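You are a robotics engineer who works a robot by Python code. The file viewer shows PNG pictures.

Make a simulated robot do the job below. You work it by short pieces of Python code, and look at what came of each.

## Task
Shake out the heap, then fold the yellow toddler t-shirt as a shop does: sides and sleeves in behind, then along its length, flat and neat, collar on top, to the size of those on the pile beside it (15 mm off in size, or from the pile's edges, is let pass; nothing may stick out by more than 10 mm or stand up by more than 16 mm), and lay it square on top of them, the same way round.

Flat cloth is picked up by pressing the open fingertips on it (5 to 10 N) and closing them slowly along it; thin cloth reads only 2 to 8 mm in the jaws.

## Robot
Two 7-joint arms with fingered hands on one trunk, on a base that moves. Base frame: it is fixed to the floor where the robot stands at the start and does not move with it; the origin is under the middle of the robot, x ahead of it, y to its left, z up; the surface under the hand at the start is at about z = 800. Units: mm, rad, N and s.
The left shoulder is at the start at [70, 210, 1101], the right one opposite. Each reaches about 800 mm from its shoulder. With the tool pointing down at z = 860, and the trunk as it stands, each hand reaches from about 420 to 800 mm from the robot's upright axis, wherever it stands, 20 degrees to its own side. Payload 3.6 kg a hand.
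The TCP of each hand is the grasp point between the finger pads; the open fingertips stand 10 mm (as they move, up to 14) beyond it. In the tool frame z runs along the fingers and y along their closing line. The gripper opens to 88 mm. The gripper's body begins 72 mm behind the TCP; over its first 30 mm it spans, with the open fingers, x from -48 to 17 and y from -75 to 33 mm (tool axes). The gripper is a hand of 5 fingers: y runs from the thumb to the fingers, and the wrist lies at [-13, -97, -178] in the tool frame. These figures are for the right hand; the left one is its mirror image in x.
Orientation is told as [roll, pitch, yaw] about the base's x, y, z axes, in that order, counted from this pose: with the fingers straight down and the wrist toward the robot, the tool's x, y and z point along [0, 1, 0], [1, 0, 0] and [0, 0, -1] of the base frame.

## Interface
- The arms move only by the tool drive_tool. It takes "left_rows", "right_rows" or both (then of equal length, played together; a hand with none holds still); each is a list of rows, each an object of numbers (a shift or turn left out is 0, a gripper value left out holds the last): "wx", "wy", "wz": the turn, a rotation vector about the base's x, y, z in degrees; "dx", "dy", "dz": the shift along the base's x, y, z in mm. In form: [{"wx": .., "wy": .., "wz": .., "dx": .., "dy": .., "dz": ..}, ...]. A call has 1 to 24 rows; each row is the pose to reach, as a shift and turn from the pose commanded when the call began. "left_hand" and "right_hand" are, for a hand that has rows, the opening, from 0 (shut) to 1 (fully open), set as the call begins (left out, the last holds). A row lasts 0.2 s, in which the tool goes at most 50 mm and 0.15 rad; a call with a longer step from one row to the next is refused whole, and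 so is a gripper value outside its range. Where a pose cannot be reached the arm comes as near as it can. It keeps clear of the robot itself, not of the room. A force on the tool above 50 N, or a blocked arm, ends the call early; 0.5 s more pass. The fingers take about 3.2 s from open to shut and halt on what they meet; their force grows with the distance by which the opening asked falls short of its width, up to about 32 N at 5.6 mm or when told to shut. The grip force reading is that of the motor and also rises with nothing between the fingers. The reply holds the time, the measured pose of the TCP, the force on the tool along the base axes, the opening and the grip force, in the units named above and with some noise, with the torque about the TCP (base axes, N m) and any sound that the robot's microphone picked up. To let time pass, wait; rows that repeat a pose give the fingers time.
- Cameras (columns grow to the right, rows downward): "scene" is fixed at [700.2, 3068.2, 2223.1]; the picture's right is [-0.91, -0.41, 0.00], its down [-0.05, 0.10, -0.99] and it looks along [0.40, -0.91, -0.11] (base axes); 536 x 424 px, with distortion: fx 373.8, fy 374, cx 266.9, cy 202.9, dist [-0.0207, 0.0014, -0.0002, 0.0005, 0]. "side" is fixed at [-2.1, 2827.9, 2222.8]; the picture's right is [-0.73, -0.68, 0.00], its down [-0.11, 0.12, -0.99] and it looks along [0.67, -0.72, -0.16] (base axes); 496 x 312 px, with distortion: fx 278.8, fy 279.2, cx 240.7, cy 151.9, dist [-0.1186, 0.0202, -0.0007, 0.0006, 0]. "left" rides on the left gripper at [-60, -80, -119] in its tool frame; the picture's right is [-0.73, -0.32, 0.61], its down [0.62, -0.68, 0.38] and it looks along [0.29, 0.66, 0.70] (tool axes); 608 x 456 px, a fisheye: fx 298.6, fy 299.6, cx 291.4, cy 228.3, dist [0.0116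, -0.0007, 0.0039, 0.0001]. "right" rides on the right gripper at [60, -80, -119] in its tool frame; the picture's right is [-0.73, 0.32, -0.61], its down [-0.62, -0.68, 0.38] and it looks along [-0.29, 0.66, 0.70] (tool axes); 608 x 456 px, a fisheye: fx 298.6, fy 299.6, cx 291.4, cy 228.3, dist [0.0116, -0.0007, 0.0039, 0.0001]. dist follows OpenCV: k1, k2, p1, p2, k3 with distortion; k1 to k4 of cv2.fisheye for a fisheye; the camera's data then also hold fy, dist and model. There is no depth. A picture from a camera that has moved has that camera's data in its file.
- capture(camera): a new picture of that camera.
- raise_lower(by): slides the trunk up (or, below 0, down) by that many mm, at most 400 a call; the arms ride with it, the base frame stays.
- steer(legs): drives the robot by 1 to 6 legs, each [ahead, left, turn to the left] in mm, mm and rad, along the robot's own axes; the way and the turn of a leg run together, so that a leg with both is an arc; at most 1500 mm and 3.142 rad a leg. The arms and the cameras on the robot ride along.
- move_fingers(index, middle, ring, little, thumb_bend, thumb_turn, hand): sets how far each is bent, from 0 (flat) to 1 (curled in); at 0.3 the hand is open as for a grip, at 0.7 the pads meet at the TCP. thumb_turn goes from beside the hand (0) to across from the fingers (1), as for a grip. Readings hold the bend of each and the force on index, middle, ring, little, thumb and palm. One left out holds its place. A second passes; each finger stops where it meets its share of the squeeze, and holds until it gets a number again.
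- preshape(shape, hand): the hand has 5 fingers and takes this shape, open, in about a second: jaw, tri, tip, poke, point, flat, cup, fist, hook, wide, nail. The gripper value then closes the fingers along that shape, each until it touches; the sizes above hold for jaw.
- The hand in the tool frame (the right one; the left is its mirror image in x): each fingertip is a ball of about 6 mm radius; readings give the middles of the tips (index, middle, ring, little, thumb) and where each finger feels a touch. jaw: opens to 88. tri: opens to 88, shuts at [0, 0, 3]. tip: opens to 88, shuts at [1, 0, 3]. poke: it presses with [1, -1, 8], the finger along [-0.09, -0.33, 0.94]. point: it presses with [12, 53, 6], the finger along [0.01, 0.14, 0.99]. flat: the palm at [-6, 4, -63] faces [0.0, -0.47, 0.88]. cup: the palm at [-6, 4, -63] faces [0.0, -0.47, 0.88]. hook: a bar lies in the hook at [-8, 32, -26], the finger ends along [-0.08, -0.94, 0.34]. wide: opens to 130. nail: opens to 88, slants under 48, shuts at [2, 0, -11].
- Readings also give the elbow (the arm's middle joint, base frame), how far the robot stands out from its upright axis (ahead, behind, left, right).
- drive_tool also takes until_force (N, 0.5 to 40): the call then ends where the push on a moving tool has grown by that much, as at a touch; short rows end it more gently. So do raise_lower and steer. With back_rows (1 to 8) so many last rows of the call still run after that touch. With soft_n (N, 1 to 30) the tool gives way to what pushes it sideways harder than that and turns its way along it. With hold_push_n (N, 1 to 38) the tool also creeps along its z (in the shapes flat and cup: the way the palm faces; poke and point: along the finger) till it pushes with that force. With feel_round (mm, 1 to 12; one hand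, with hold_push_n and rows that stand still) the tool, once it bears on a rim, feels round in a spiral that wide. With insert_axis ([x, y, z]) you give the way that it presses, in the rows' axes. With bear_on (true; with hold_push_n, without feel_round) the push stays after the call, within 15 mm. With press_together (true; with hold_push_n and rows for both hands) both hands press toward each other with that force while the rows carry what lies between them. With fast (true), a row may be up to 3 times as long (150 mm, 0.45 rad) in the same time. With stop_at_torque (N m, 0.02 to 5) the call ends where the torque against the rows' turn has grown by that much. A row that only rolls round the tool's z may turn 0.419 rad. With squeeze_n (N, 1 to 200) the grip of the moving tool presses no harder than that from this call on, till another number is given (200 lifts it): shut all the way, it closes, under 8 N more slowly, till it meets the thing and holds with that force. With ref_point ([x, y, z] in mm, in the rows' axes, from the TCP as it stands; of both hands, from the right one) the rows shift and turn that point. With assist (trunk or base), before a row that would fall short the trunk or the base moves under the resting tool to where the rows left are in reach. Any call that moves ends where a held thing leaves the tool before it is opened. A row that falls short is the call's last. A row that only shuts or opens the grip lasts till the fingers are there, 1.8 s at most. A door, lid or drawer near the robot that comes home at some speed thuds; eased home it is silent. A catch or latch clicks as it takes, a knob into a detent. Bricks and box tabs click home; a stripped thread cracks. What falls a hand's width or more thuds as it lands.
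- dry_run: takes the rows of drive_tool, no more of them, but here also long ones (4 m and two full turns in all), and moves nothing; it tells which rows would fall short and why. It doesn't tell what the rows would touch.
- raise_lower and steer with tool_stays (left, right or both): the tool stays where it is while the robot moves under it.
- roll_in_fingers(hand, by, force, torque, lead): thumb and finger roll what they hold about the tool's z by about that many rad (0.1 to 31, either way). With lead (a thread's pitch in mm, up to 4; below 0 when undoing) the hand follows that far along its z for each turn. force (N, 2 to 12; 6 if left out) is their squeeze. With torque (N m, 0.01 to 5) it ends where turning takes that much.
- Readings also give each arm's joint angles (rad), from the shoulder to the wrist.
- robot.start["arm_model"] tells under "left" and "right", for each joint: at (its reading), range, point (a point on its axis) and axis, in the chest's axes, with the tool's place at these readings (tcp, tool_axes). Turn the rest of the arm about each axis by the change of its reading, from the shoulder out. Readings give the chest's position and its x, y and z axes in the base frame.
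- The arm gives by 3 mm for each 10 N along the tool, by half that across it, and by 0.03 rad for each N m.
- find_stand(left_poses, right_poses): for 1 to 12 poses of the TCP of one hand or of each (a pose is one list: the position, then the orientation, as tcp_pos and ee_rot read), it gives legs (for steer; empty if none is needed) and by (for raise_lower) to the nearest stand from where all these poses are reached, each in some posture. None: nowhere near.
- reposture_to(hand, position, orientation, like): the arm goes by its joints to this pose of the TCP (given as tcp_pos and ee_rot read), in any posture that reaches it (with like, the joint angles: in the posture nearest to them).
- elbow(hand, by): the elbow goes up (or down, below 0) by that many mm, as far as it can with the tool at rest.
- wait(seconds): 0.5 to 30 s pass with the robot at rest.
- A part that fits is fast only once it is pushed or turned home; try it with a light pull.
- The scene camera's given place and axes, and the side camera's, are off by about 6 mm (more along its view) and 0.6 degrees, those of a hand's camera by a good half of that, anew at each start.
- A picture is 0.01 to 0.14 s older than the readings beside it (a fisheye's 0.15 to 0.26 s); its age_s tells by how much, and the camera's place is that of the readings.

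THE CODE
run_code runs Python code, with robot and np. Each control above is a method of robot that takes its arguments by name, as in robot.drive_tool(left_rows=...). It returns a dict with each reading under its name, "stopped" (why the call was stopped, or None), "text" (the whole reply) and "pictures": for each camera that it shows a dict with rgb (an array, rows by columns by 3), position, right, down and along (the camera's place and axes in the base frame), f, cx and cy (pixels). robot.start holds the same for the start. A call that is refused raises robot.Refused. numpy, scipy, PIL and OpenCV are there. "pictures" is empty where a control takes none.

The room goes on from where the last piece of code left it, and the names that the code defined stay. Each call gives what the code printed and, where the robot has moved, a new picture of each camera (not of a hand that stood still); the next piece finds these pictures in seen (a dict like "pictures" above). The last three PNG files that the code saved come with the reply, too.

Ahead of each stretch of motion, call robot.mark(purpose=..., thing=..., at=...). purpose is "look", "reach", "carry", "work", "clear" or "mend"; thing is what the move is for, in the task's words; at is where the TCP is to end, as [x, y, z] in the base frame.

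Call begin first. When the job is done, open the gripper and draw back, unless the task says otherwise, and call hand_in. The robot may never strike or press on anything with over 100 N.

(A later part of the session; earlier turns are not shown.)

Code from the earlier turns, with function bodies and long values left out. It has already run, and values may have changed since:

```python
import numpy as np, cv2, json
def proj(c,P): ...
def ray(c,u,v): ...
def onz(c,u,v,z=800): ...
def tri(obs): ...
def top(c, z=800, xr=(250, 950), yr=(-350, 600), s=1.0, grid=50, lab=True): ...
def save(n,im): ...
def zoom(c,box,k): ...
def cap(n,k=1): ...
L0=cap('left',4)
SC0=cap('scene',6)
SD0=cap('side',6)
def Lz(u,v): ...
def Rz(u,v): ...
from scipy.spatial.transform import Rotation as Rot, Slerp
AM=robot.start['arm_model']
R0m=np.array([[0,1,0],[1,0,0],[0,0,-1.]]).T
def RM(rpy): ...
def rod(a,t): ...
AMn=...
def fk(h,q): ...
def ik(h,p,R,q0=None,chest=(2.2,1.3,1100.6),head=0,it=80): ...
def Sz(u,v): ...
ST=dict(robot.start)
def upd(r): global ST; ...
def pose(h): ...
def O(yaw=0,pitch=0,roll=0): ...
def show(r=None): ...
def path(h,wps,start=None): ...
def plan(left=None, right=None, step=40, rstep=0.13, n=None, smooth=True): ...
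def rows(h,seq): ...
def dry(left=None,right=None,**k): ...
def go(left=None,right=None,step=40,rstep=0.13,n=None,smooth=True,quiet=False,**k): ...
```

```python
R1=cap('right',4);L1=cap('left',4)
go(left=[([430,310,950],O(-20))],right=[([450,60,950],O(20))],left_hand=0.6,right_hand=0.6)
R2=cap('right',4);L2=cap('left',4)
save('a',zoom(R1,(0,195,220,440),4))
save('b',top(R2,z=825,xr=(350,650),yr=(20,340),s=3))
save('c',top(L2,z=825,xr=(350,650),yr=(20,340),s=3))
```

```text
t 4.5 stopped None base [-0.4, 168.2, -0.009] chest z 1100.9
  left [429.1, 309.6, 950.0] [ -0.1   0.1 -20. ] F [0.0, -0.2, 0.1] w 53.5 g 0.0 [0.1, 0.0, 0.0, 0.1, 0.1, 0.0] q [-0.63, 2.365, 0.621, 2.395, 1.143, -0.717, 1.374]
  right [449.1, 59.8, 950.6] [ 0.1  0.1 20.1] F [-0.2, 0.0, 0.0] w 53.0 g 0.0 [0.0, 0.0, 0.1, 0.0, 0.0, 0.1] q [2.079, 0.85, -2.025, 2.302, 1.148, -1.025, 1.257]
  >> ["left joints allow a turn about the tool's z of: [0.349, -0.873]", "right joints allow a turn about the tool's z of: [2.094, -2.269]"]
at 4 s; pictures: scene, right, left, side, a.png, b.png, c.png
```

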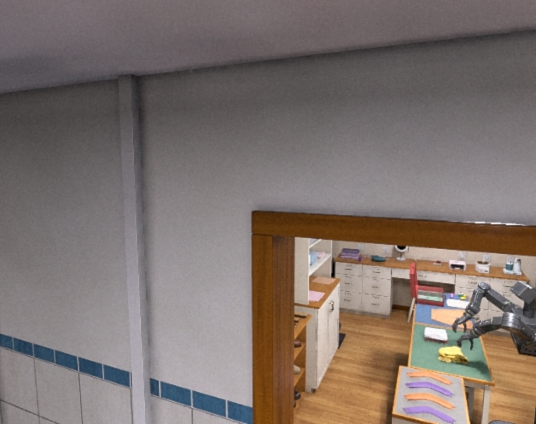

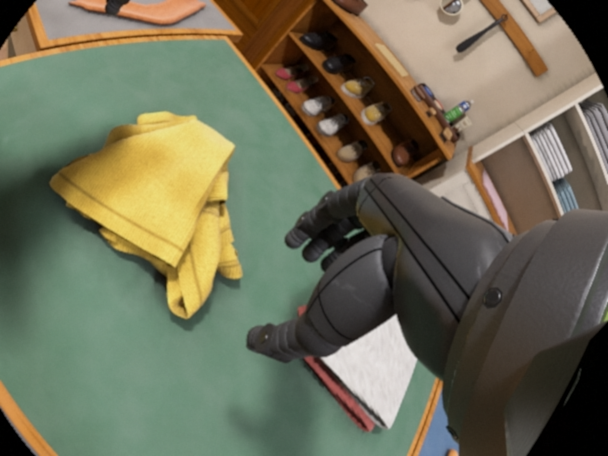

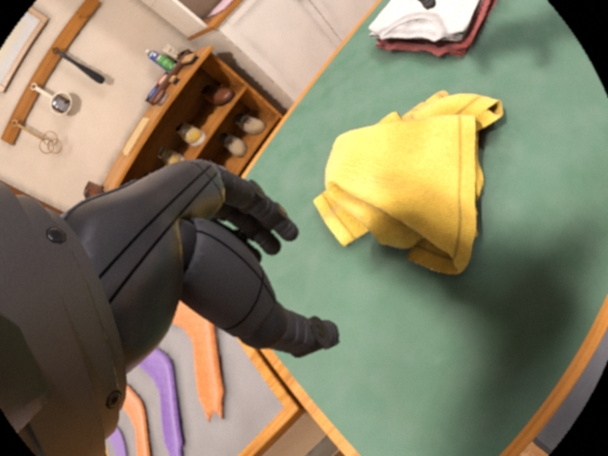

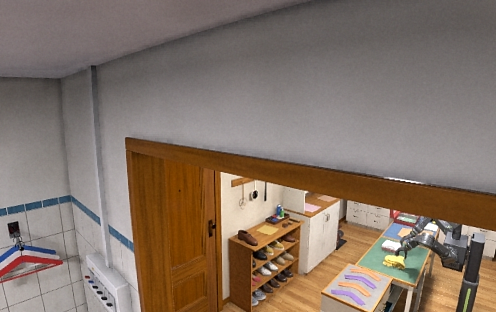

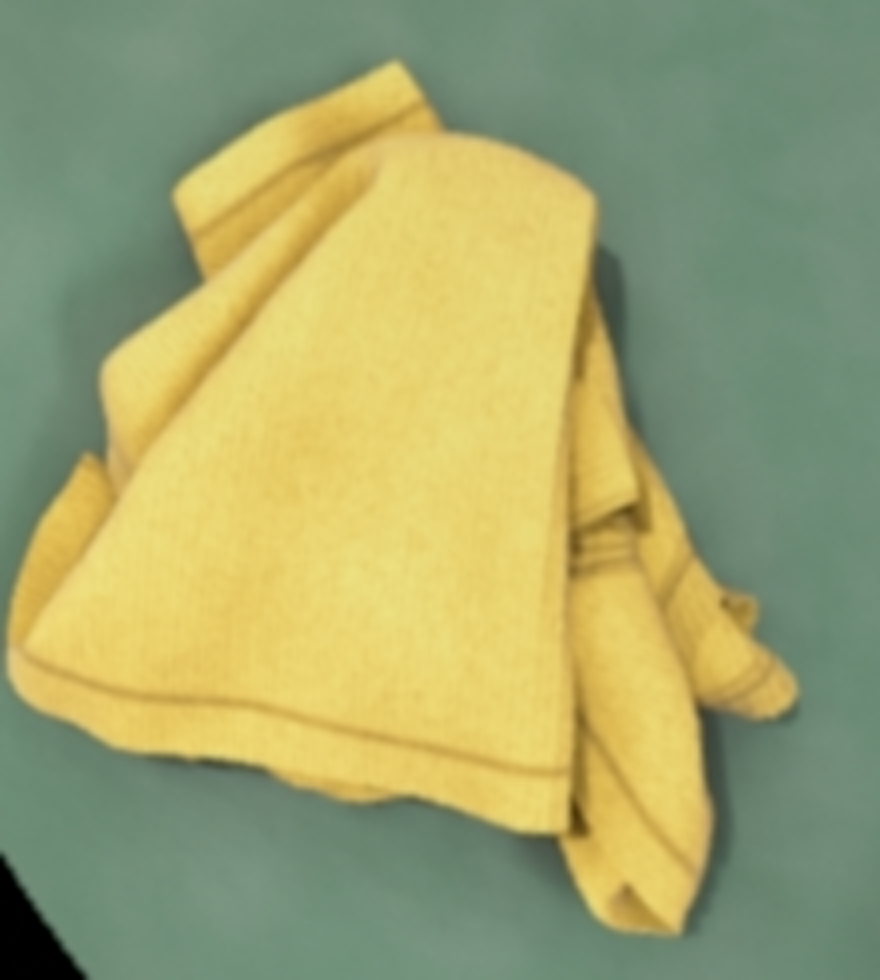

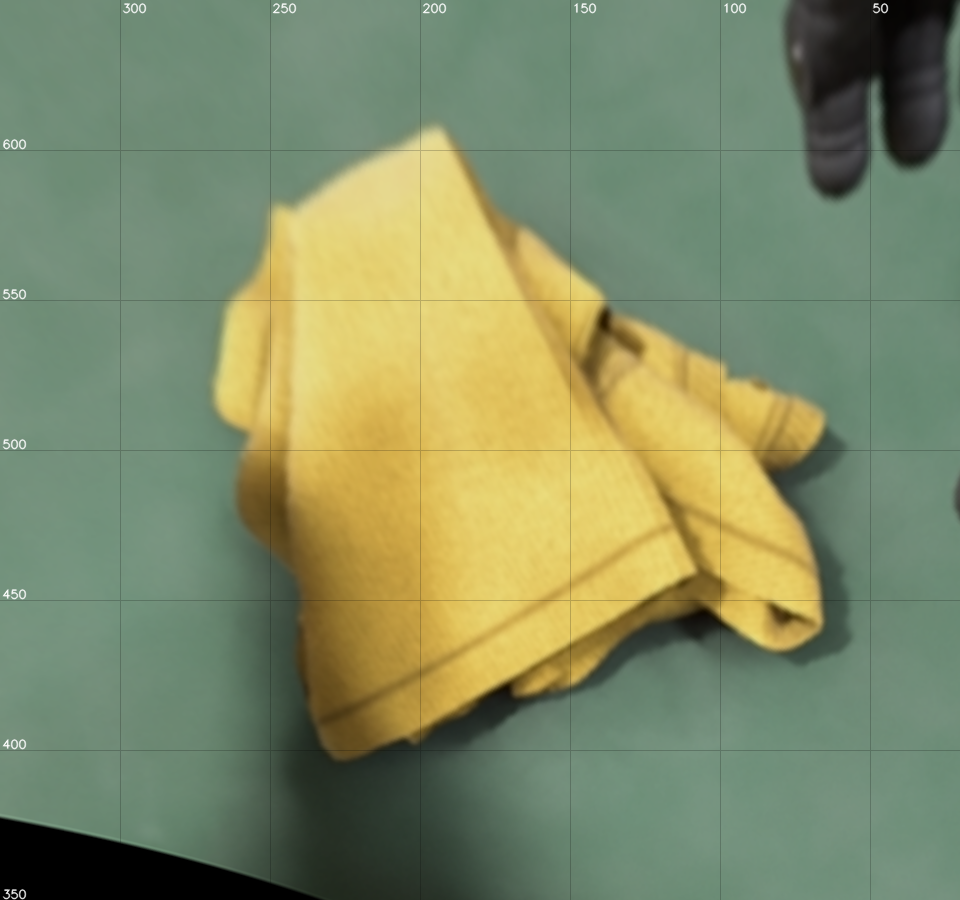

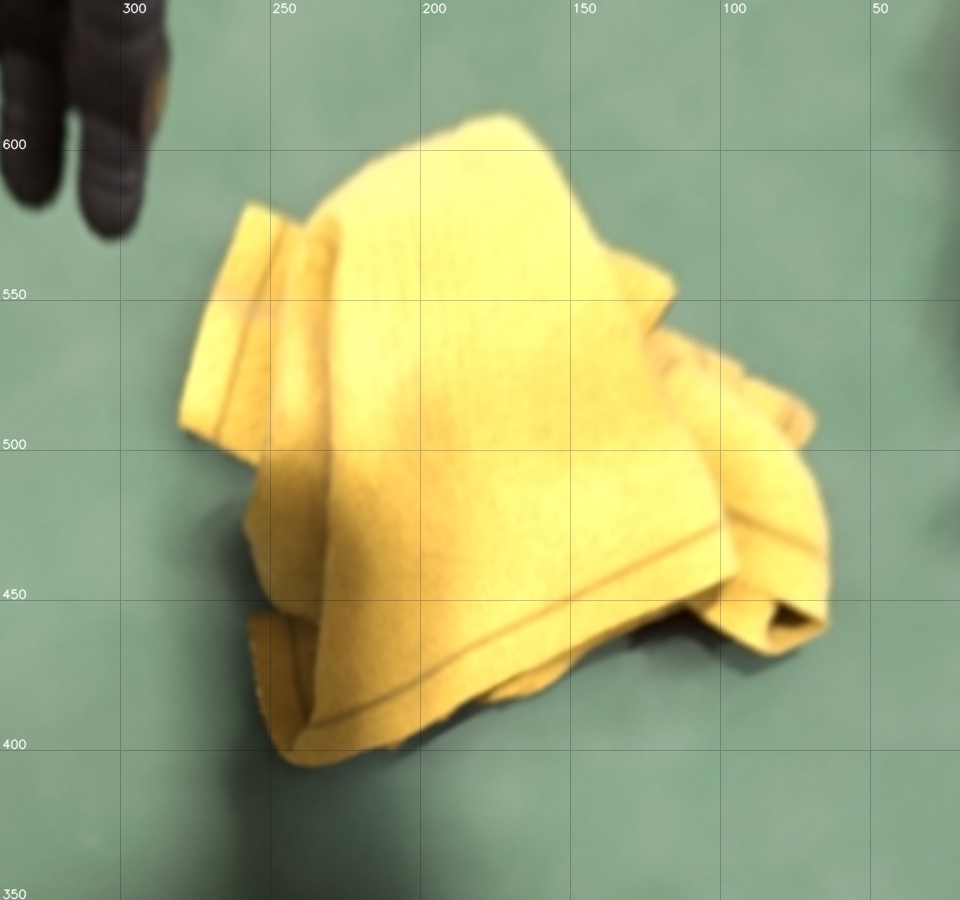

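```python
def enh(im,sig=4,amt=1.0):
    f=im.astype(np.float32); return np.clip(f+amt*(f-cv2.GaussianBlur(f,(0,0),sig)),0,255).astype(np.uint8)
save('a',enh(zoom(R2,(40,100,260,330),5),6))
save('b',enh(zoom(L2,(300,80,520,290),5),6))
save('c',enh(zoom(L1,(488,50,608,170),8),8))
print(ST['left_elbow'],ST['right_elbow'])
```

```text
[225.0, 581.0, 1273.0] [270.0, -256.0, 1198.0]
at 4 s; pictures: a.png, b.png, c.png
```

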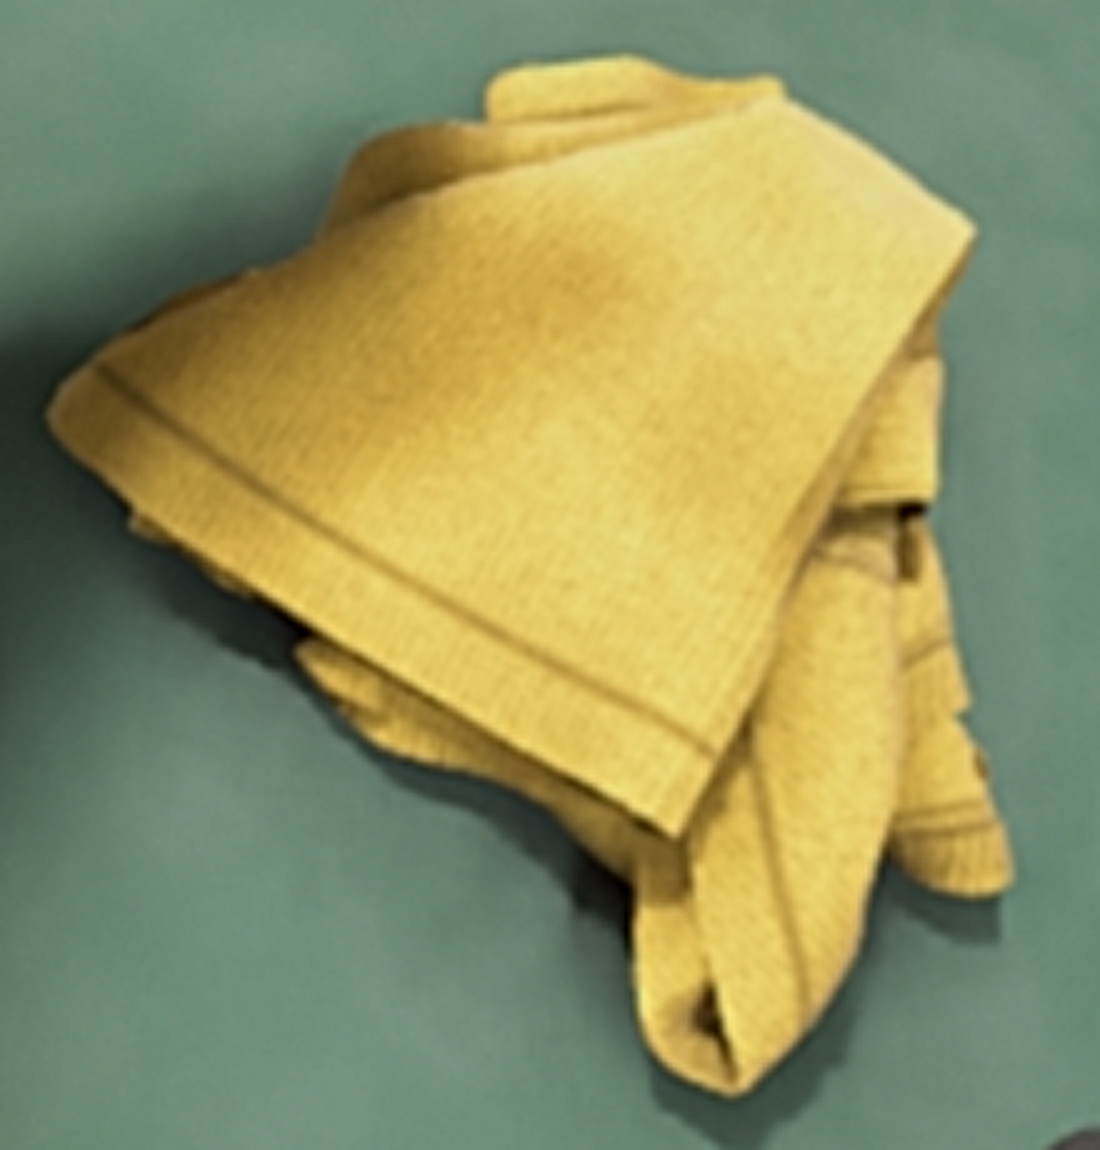

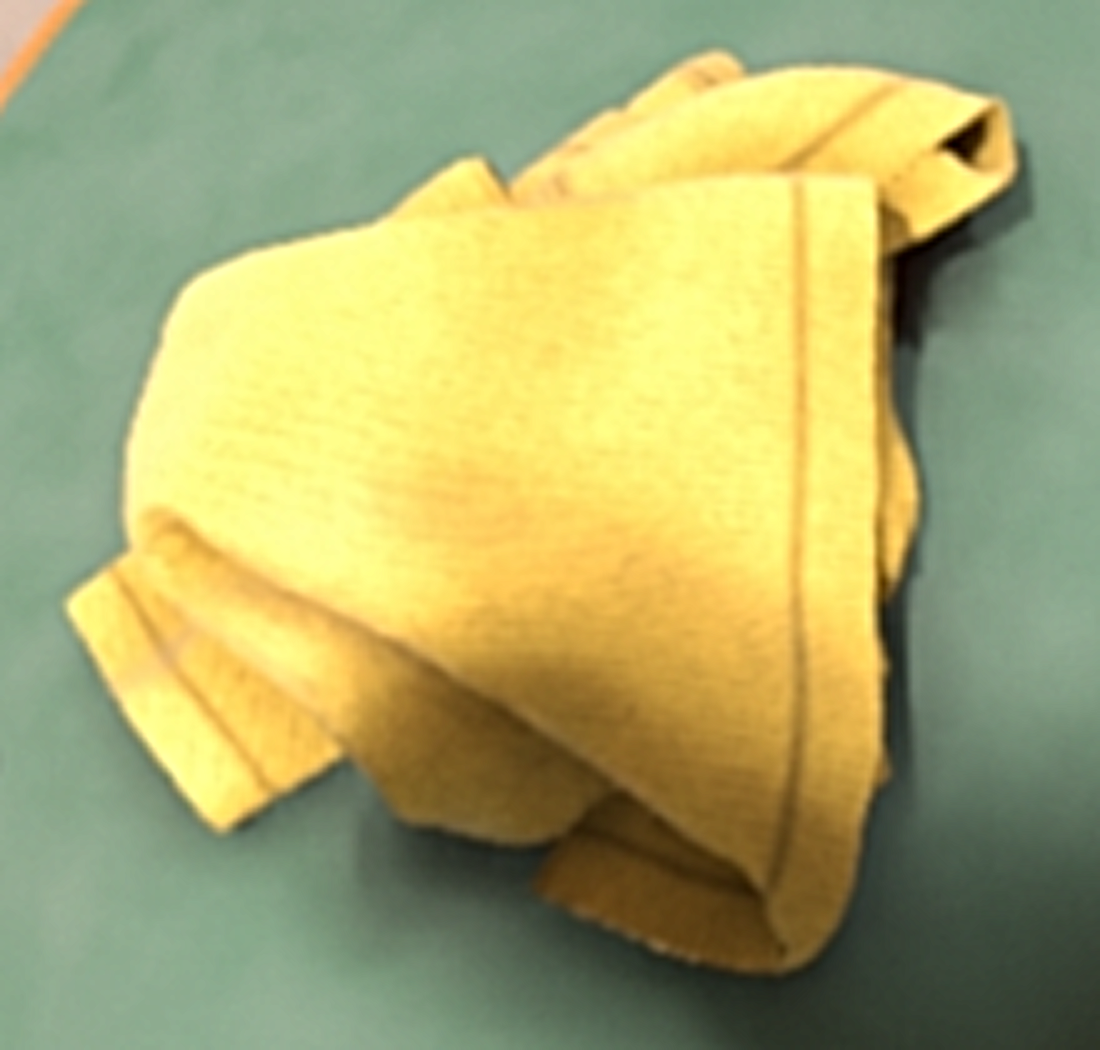

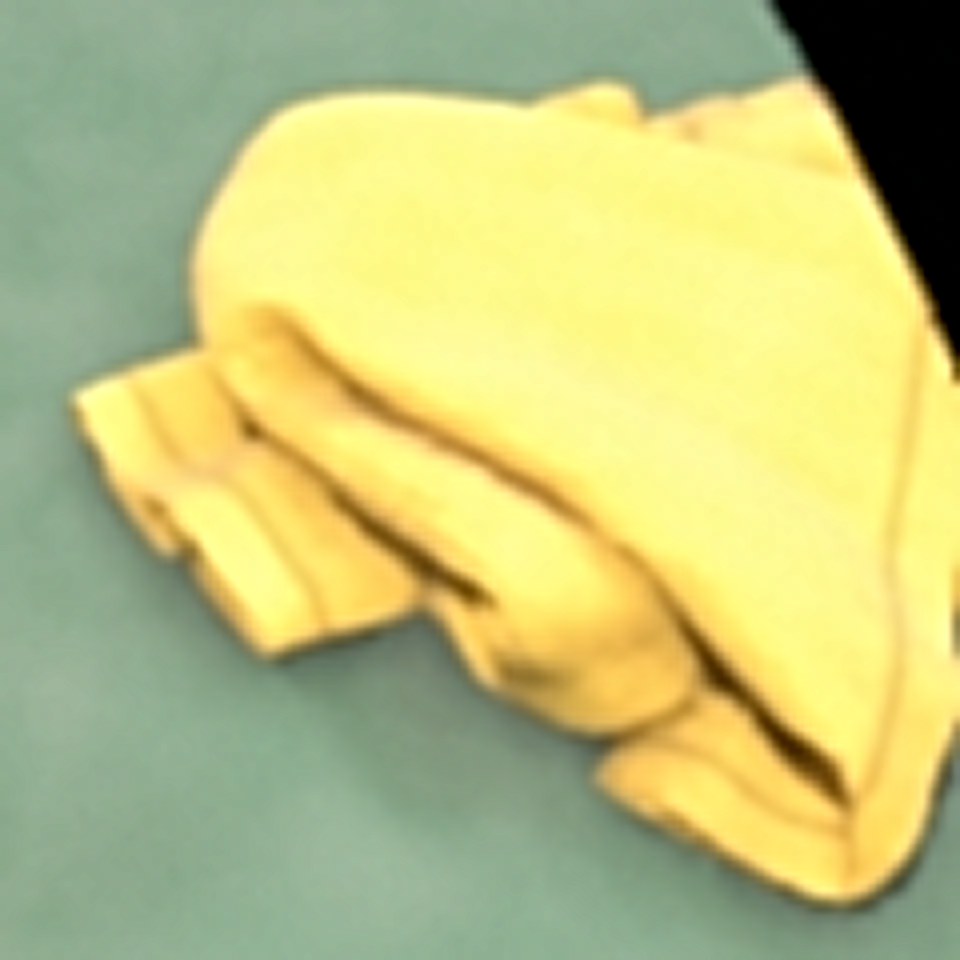

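```python
def Z(c,u0,v0,k): return lambda u,v:(c,u0+(u+.5)/k-.5,v0+(v+.5)/k-.5)
r2=Z(R2,40,100,5);l2=Z(L2,300,80,5);l1=Z(L1,488,50,8);r1=Z(R1,0,195,4)
np.set_printoptions(precision=1,suppress=True)
print('c1',*tri([r2(680,840),l2(876,178),r1(570,833)]))
print('c1 stitch',*tri([r2(720,755),l2(800,178),r1(568,772)]))
print('c2',*tri([l2(530,888),l1(597,778),r1(90,455),Lz(320,872)]))
print('turn',*tri([l2(815,960),r2(50,415),r1(15,690)]))
print('stitch turn',*tri([l2(770,900),r2(95,365),r1(20,650)]))
print('sleeve tip',*tri([l2(1003,100),r2(738,1092),r1(683,933)]))
print('sleeve L',*tri([l2(222,832),l1(268,657),r1(175,195)]))
print('sleeve L2',*tri([l2(66,603),l1(72,398),r1(398,62)]))
print('top',*tri([l2(190,285),r2(975,228),r1(597,200)]))
```

```text
c1 [454.  104.5 838.4] [array([1. , 1.6]), array([-1.7, -0. ]), array([-1.5,  1. ])]
c1 stitch [466.8 112.5 842.5] [array([0.6, 1.6]), array([-1.8, -0.2]), array([-1.4,  0.9])]
c2 [458.3 253.1 797.7] [array([ 0.7, -1.2]), array([-1.4,  0.4]), array([-1.4,  1.4]), array([ 0.1, -0.7])]
turn [400.5 237.1 804.6] [array([ 0.3, -2. ]), array([0.3, 2.4]), array([-3. , -2.1])]
stitch turn [410.5 236.2 817.6] [array([-1.3, -0.6]), array([0.6, 1.6]), array([-1.8,  0.3])]
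sleeve tip [443.1  64.1 823.3] [array([-1.8,  0.8]), array([2.6, 1.2]), array([-1.8,  1.9])]
sleeve L [526.  278.7 800.8] [array([ 0.5, -1.3]), array([-1.5, -0.3]), array([-1.4,  1.6])]
sleeve L2 [598.8 254.8 808.2] [array([ 0.5, -0.5]), array([-0.7, -0.3]), array([-0.7,  0.6])]
top [587.6 182.2 846.6] [array([-1.5,  0.6]), array([2.5, 1. ]), array([-2.3,  1.7])]
at 4 s; pictures: none, as the robot has not moved
```

```python
e1=np.array([445,124.6,838.]); n1=np.array([0.914,0.405,0])
pre=e1-25*n1+[0,0,2]
dry(right=[(pre+[-5,-10,40],O(24,-36)),(pre,O(24,-40)),(e1+20*n1,O(24,-40))])
print(ik('right',e1+20*n1,O(24,-40),q0=ST['right_joint angles'],chest=ST['chest position'])[2].T)
```

```text
dry 8 rows: right hand would fall short: row 3, 4, 5, 6, 7 (row 3: joint 4 at its end (1 is at the shoulder); short by 13.0 mm and 0.087 rad; another posture of the arm reaches the last pose; with assist the robot looks for a place from which the rows are in reach)
right fingertips at the last pose, as now bent (base frame): [[486.0, 148.0, 856.0], [491.0, 135.0, 856.0], [495.0, 121.0, 859.0], [495.0, 107.0, 868.0], [442.0, 123.0, 814.0]]
[[  70.1   24.8 1101. ]
 [  70.1  -43.2 1100.9]
 [ 139.8 -101.7 1087.3]
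 [ 314.9 -219.3 1037.4]
 [ 325.9 -136.3  987.2]
 [ 296.2   44.5  911.9]
 [ 345.1   66.3  899.6]]
at 4 s; pictures: scene, side
```

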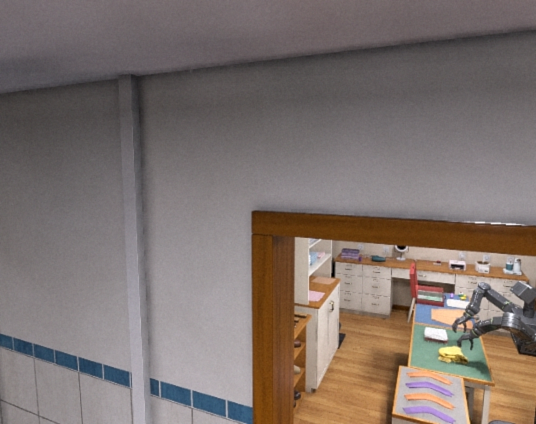

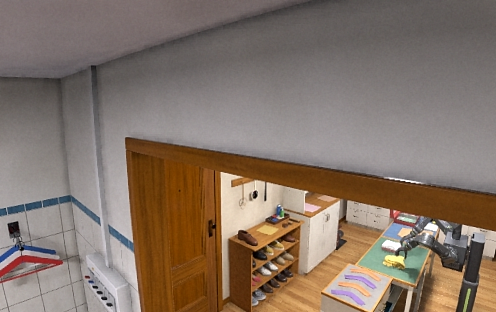

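```python
robot.mark(purpose='reach',thing='yellow t-shirt, hem corner',at=[463,133,838])
upd(robot.raise_lower(by=110,tool_stays='both')); show()
dry(right=[(pre+[-5,-10,40],O(24,-36)),(pre,O(24,-40)),(e1+20*n1,O(24,-40))])
print(ST['left_elbow'],ST['right_elbow'])
```

```text
t 6.5 stopped None base [-0.4, 168.2, -0.009] chest z 1208.7
  left [429.7, 309.5, 949.1] [ -0.1   0.1 -20. ] F [-0.4, -0.1, 0.0] w 53.5 g 0.0 [0.0, 0.0, 0.0, 0.0, 0.0, 0.1] q [-1.049, 2.361, 0.642, 2.356, 0.618, -0.799, 1.653]
  right [450.1, 60.1, 949.2] [ 0.1  0.2 20.1] F [0.0, 0.3, 0.0] w 53.0 g 0.0 [0.0, 0.0, 0.0, 0.1, 0.1, 0.1] q [1.799, 0.801, -2.131, 2.262, 0.735, -0.965, 1.447]
dry 8 rows: every row is in reach
right fingertips at the last pose, as now bent (base frame): [[485.0, 148.0, 857.0], [490.0, 135.0, 858.0], [494.0, 121.0, 860.0], [494.0, 107.0, 870.0], [441.0, 123.0, 816.0]]
[281.0, 581.0, 1303.0] [299.0, -246.0, 1246.0]
at 7 s; pictures: scene, side
```

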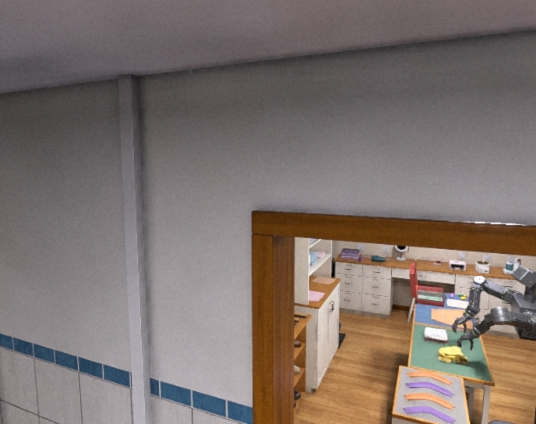

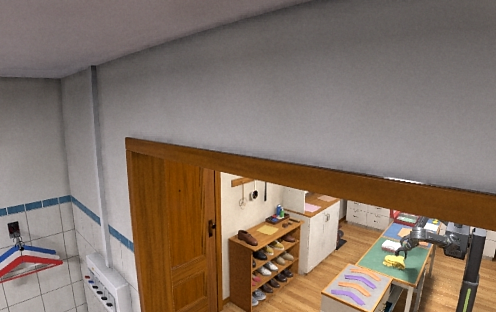

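```python
go(right=[(pre+[-5,-10,40],O(24,-36)),(pre,O(24,-40))],right_hand=0.5)
R3=cap('right',3);L3=cap('left',3)
save('a',enh(zoom(R3,(90,170,390,440),3),4))
save('b',enh(zoom(L3,(380,30,600,290),4),5))
```

```text
t 8.3 stopped None base [-0.4, 168.2, -0.009] chest z 1209.8
  left [430.0, 309.6, 950.1] [ -0.1   0.1 -20. ] F [-0.1, -0.1, 0.3] w 53.5 g 0.1 [0.1, 0.0, 0.1, 0.1, 0.0, 0.1] q [-1.049, 2.361, 0.642, 2.354, 0.616, -0.798, 1.655]
  right [421.4, 114.2, 841.0] [  0.2 -40.1  23.7] F [0.9, 4.2, 0.0] w 43.5 g 0.0 [0.1, 0.0, 0.0, 0.0, 0.0, 0.0] q [0.937, 0.742, -2.023, 2.08, -0.841, -1.192, 1.941]
  >> ["right joints allow a turn about the tool's z of: [1.571, -1.92]"]
at 8 s; pictures: scene, right, side, a.png, b.png
```

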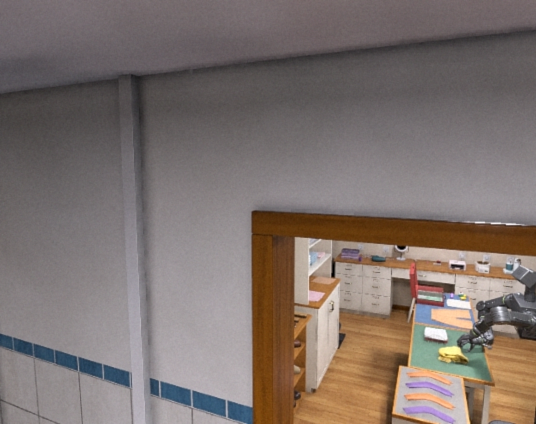

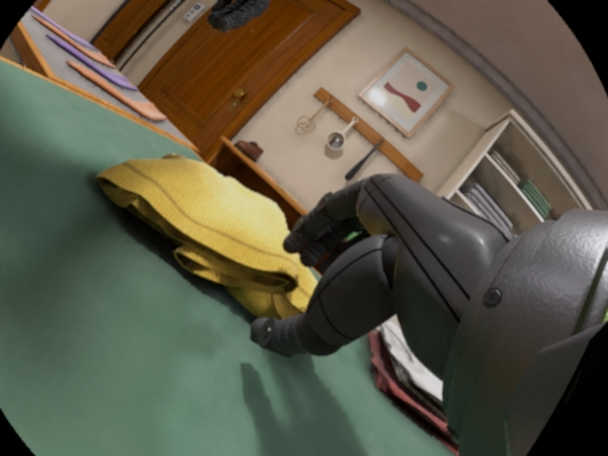

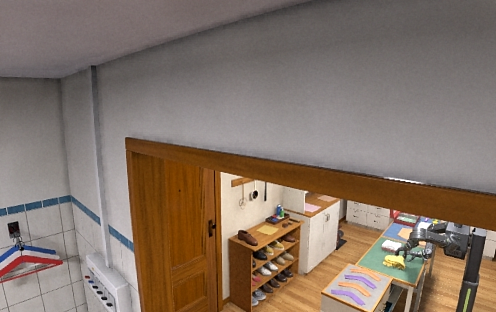

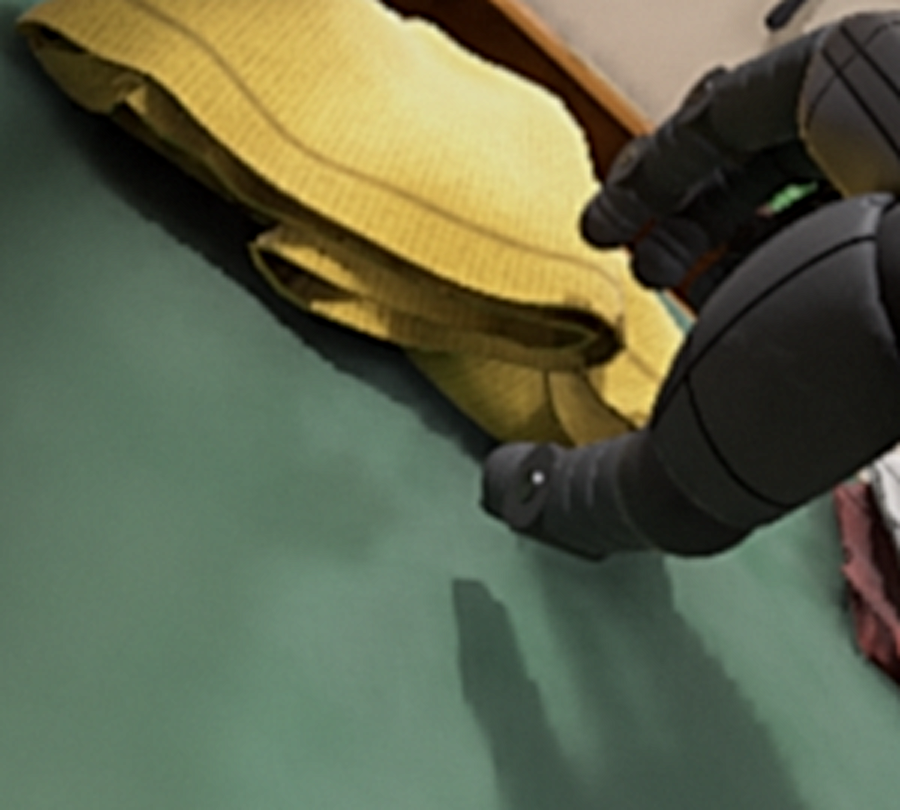

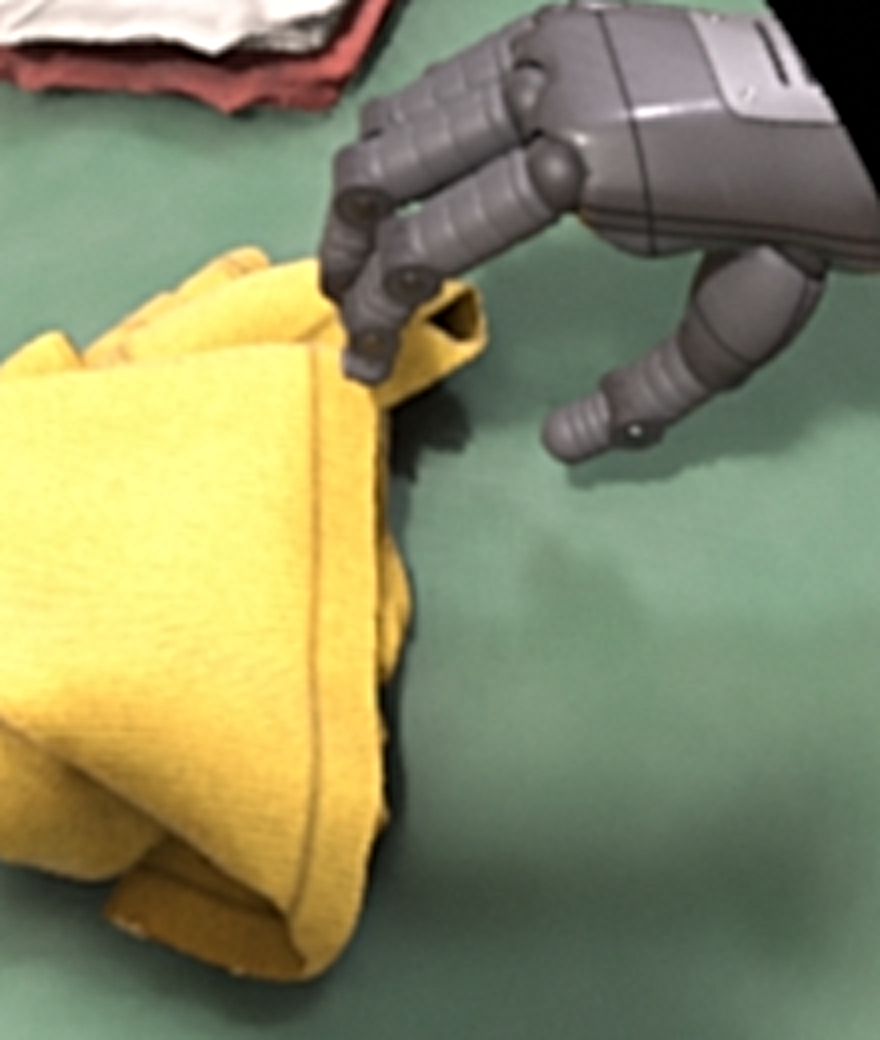

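```python
R3=cap('right',8)
im=zoom(R3,(90,160,330,330),5); im=(255*(im/255.)**0.7).astype(np.uint8)
save('a',enh(im,5))
r3=Z(R3,90,170,3);l3=Z(L3,380,30,4)
print('true corner',*tri([r3(252,247),r2(297,650)]))
print('uturn',*tri([r3(622,335),r2(680,840)]))
print('low edge',*tri([r3(400,343),r2(480,772)]))
print('other',*tri([r3(115,110),r2(130,525)]))
```

```text
true corner [423.4 174.  807. ] [array([-0.7, -1. ]), array([0.5, 0.6])]
uturn [454.  108.2 838.9] [array([2.3, 2.6]), array([-1.4, -2.3])]
low edge [441.1 140.1 808.1] [array([1.8, 2.2]), array([-1.1, -1.6])]
other [405.3 207.1 812.3] [array([-1.1, -1.7]), array([0.9, 0.9])]
at 8 s; pictures: a.png
```

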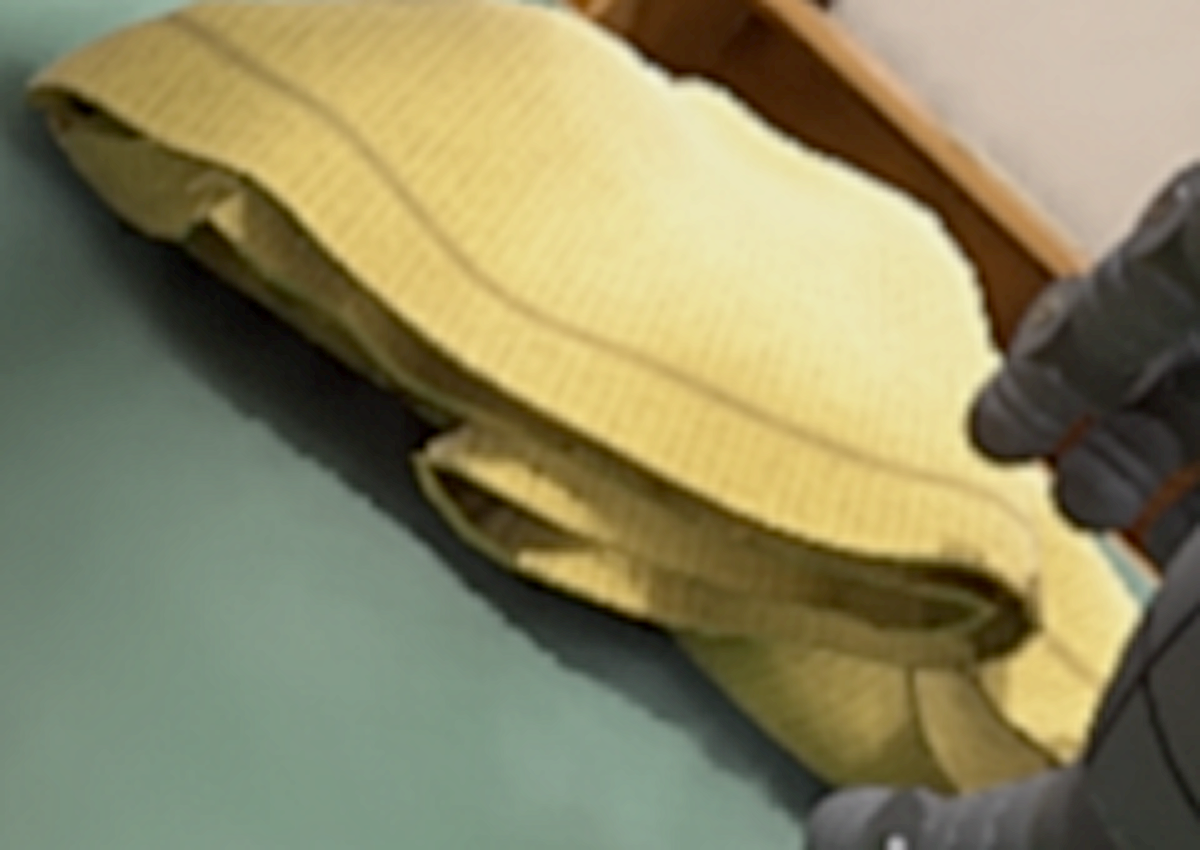

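```python
def aim(c,tgt,fov=40,size=900,up=(0,0,1)):
    # virtual pinhole view towards tgt, upright
    a=np.array(tgt,float)-c['position'];a/=np.linalg.norm(a); r=np.cross(a,up);r/=np.linalg.norm(r); d=np.cross(a,r)
    f=size/2/np.tan(np.radians(fov/2)); g=(np.arange(size)-size/2)/f
    U,V=np.meshgrid(g,g); W=a+U[...,None]*r+V[...,None]*d
    uv=proj(c,c['position']+100*W).astype(np.float32)
    im=cv2.remap(np.ascontiguousarray(c['rgb']),uv[...,0],uv[...,1],cv2.INTER_CUBIC)
    vc=dict(position=c['position'],right=r,down=d,along=a,f=f,fy=f,cx=size/2,cy=size/2,dist=np.zeros(5),model='radial',rgb=im)
    return vc
for yw in (0,-20,-45):
    dry(left=[([436,250,860],O(yw)),([436,247,810],O(yw))])
dry(left=[([436,247,810],O(-20)),([436,300,1000],O(-20,-20)),([436,330,1150],O(-20,-30))])
```

```text
dry 4 rows: left hand would fall short: row 1, 2, 3, 4 (row 1: joint 1, 2 at its end (1 is at the shoulder); short by 3.0 mm and 0.0 rad; another posture of the arm reaches the last pose; with assist the robot looks for a place from which the rows are in reach)
left fingertips at the last pose, as now bent (base frame): [[467.0, 242.0, 808.0], [467.0, 256.0, 808.0], [468.0, 270.0, 811.0], [470.0, 283.0, 822.0], [402.0, 247.0, 807.0]]
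dry 4 rows: left hand would fall short: row 2, 3, 4 (row 2: joint 1, 2 at its end (1 is at the shoulder); short by 35.0 mm and 0.0 rad; another posture of the arm reaches the last pose; with assist the robot looks for a place from which the rows are in reach)
left fingertips at the last pose, as now bent (base frame): [[463.0, 231.0, 808.0], [468.0, 245.0, 808.0], [474.0, 257.0, 811.0], [480.0, 269.0, 822.0], [404.0, 258.0, 807.0]]
dry 5 rows: left hand would fall short: row 3, 4, 5 (row 3: joint 1, 2 at its end (1 is at the shoulder); short by 31.0 mm and 0.122 rad; another posture of the arm reaches the last pose; with assist the robot looks for a place from which the rows are in reach)
left fingertips at the last pose, as now bent (base frame): [[454.0, 221.0, 808.0], [464.0, 231.0, 808.0], [474.0, 240.0, 811.0], [485.0, 248.0, 822.0], [411.0, 270.0, 807.0]]
dry 18 rows: left hand would fall short: row 2, 3, 4, 5, 6, 7, 8, 9, 10, 13, 14, 15, 16, 17, 18 (row 2: joint 1, 2 at its end (1 is at the shoulder); short by 36.0 mm and 0.0 rad; the last pose is in reach with the trunk moved by -100.0 mm; with assist the robot looks for a place from which the rows are in reach)
left fingertips at the last pose, as now bent (base frame): [[460.0, 315.0, 1164.0], [465.0, 329.0, 1164.0], [469.0, 342.0, 1167.0], [470.0, 355.0, 1178.0], [409.0, 339.0, 1131.0]]
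at 8 s; pictures: scene, side
```

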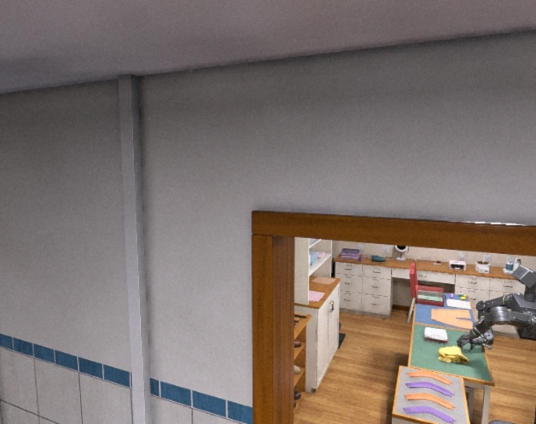

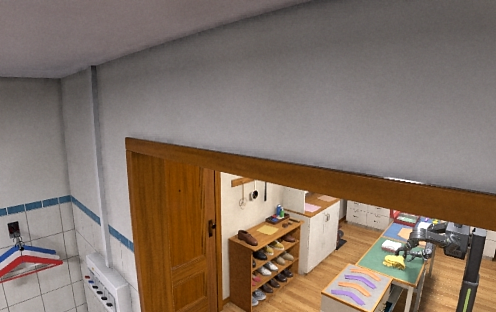

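```python
np.set_printoptions(precision=2,suppress=True)
rng=np.random.default_rng(0)
ch=ST['chest position']
sol=[]
for i in range(60):
    q0=rng.uniform(AMn['left']['rng'][:,0],AMn['left']['rng'][:,1])
    q,e,pts=ik('left',[436,265,900],O(-30),q0=q0,chest=ch)
    if e<3e-3: sol.append((q,pts[:,3]))
for q,el in sorted(sol,key=lambda s:s[0][1]): print(q,el.round())
```

```text
[ 1.94  0.57 -2.53  2.21  0.4  -0.68  1.79] [ 329.  527. 1287.]
[ 1.93  0.58 -2.51  2.21  0.42 -0.69  1.76] [ 328.  531. 1283.]
[ 1.93  0.59 -2.5   2.21  0.42 -0.69  1.75] [ 327.  532. 1281.]
[ 0.43  0.66 -0.74  2.21  0.54 -1.37  0.47] [196. 551. 988.]
[ 0.43  0.66 -0.74  2.21 -2.6   1.37 -2.67] [196. 551. 989.]
[ 0.43  0.66 -0.74  2.21  0.54 -1.37  0.47] [196. 551. 989.]
[ 0.43  0.67 -0.75  2.21  0.55 -1.37  0.48] [197. 552. 990.]
[ 0.44  0.68 -0.76  2.21  0.55 -1.36  0.49] [198. 554. 992.]
[ 0.45  0.68 -0.77  2.21 -2.59  1.36 -2.64] [199. 555. 994.]
[ 1.82  0.69 -2.36  2.21 -2.64  0.75 -1.58] [ 318.  556. 1253.]
[ 1.72  0.75 -2.24  2.21  0.55 -0.8   1.44] [ 310.  570. 1229.]
[ 1.71  0.76 -2.23  2.21  0.55 -0.81  1.42] [ 309.  572. 1226.]
[ 1.7   0.76 -2.22  2.21  0.55 -0.81  1.42] [ 309.  572. 1225.]
[ 0.75  0.84 -1.13  2.21 -2.53  1.21 -2.4 ] [ 233.  588. 1055.]
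[ 1.02  0.89 -1.44  2.21 -2.52  1.09 -2.23] [ 257.  598. 1102.]
[ 1.22  0.89 -1.66  2.21  0.62 -1.02  1.03] [ 271.  598. 1134.]
[ 1.1   0.9  -1.53  2.21  0.62 -1.07  0.96] [ 263.  598. 1115.]
at 8 s; pictures: none, as the robot has not moved
```

```python
qL=np.array(ST['left_joint angles'])
qt,e,_=ik('left',[436,280,920],O(-30),q0=[1.5,0.85,-2.0,2.21,0.6,-0.9,1.25],chest=ch)
print(qt,e)
for s in np.linspace(0,1,11):
    p,R,pts,_=fk('left',qL+(qt-qL)*s); print((p+ch).round(),(pts[3]+ch).round(),R[:,2])
```

```text
[ 1.58  0.91 -2.    2.25  0.67 -0.89  1.18] 0.00010070180141667755
[429. 309. 952.] [ 282.  580. 1306.] [ 0.  0. -1.]
[453. 409. 975.] [ 226.  616. 1328.] [ 0.07  0.09 -0.99]
[450. 486. 988.] [ 171.  645. 1326.] [ 0.09  0.12 -0.99]
[436. 531. 984.] [ 125.  666. 1302.] [ 0.09  0.08 -0.99]
[423. 539. 965.] [  97.  680. 1263.] [ 0.08 -0.01 -1.  ]
[421. 513. 941.] [  92.  684. 1218.] [ 0.07 -0.12 -0.99]
[427. 463. 924.] [ 110.  681. 1177.] [ 0.05 -0.22 -0.97]
[434. 400. 916.] [ 146.  670. 1151.] [ 0.01 -0.27 -0.96]
[436. 340. 916.] [ 193.  652. 1144.] [-0.03 -0.26 -0.97]
[435. 296. 918.] [ 241.  629. 1161.] [-0.04 -0.17 -0.99]
[436. 280. 920.] [ 281.  602. 1200.] [ 0. -0. -1.]
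at 8 s; pictures: none, as the robot has not moved
```

```python
robot.mark(purpose='reach',thing='yellow t-shirt, left hem corner',at=[436,247,810])
upd(robot.reposture_to(hand='left',position=[436,275,910],orientation=[0,0,float(np.radians(-30))],like=[1.45,0.92,-1.9,2.25,0.66,-0.92,1.13])); show()
L4=cap('left',6)
v=aim(L4,[440,245,805],fov=35); save('a',enh(v['rgb'],6))
save('b',top(L4,z=803,xr=(370,520),yr=(180,330),s=6,grid=10))
```

```text
t 12.6 stopped None base [-0.4, 168.2, -0.009] chest z 1210.4
  left [436.4, 274.9, 909.9] [ -0.1   0.1 -30. ] F [-0.5, -0.3, 0.4] w 53.5 g 0.1 [0.1, 0.0, 0.0, 0.0, 0.0, 0.0] q [1.393, 0.916, -1.824, 2.236, 0.651, -0.962, 1.101]
  right [421.5, 114.0, 841.0] [  0.2 -40.   23.7] F [0.6, 3.9, -0.4] w 43.5 g 0.0 [0.1, 0.1, 0.1, 0.0, 0.0, 0.1] q [0.937, 0.744, -2.021, 2.079, -0.84, -1.19, 1.941]
at 13 s; pictures: scene, left, side, a.png, b.png
```

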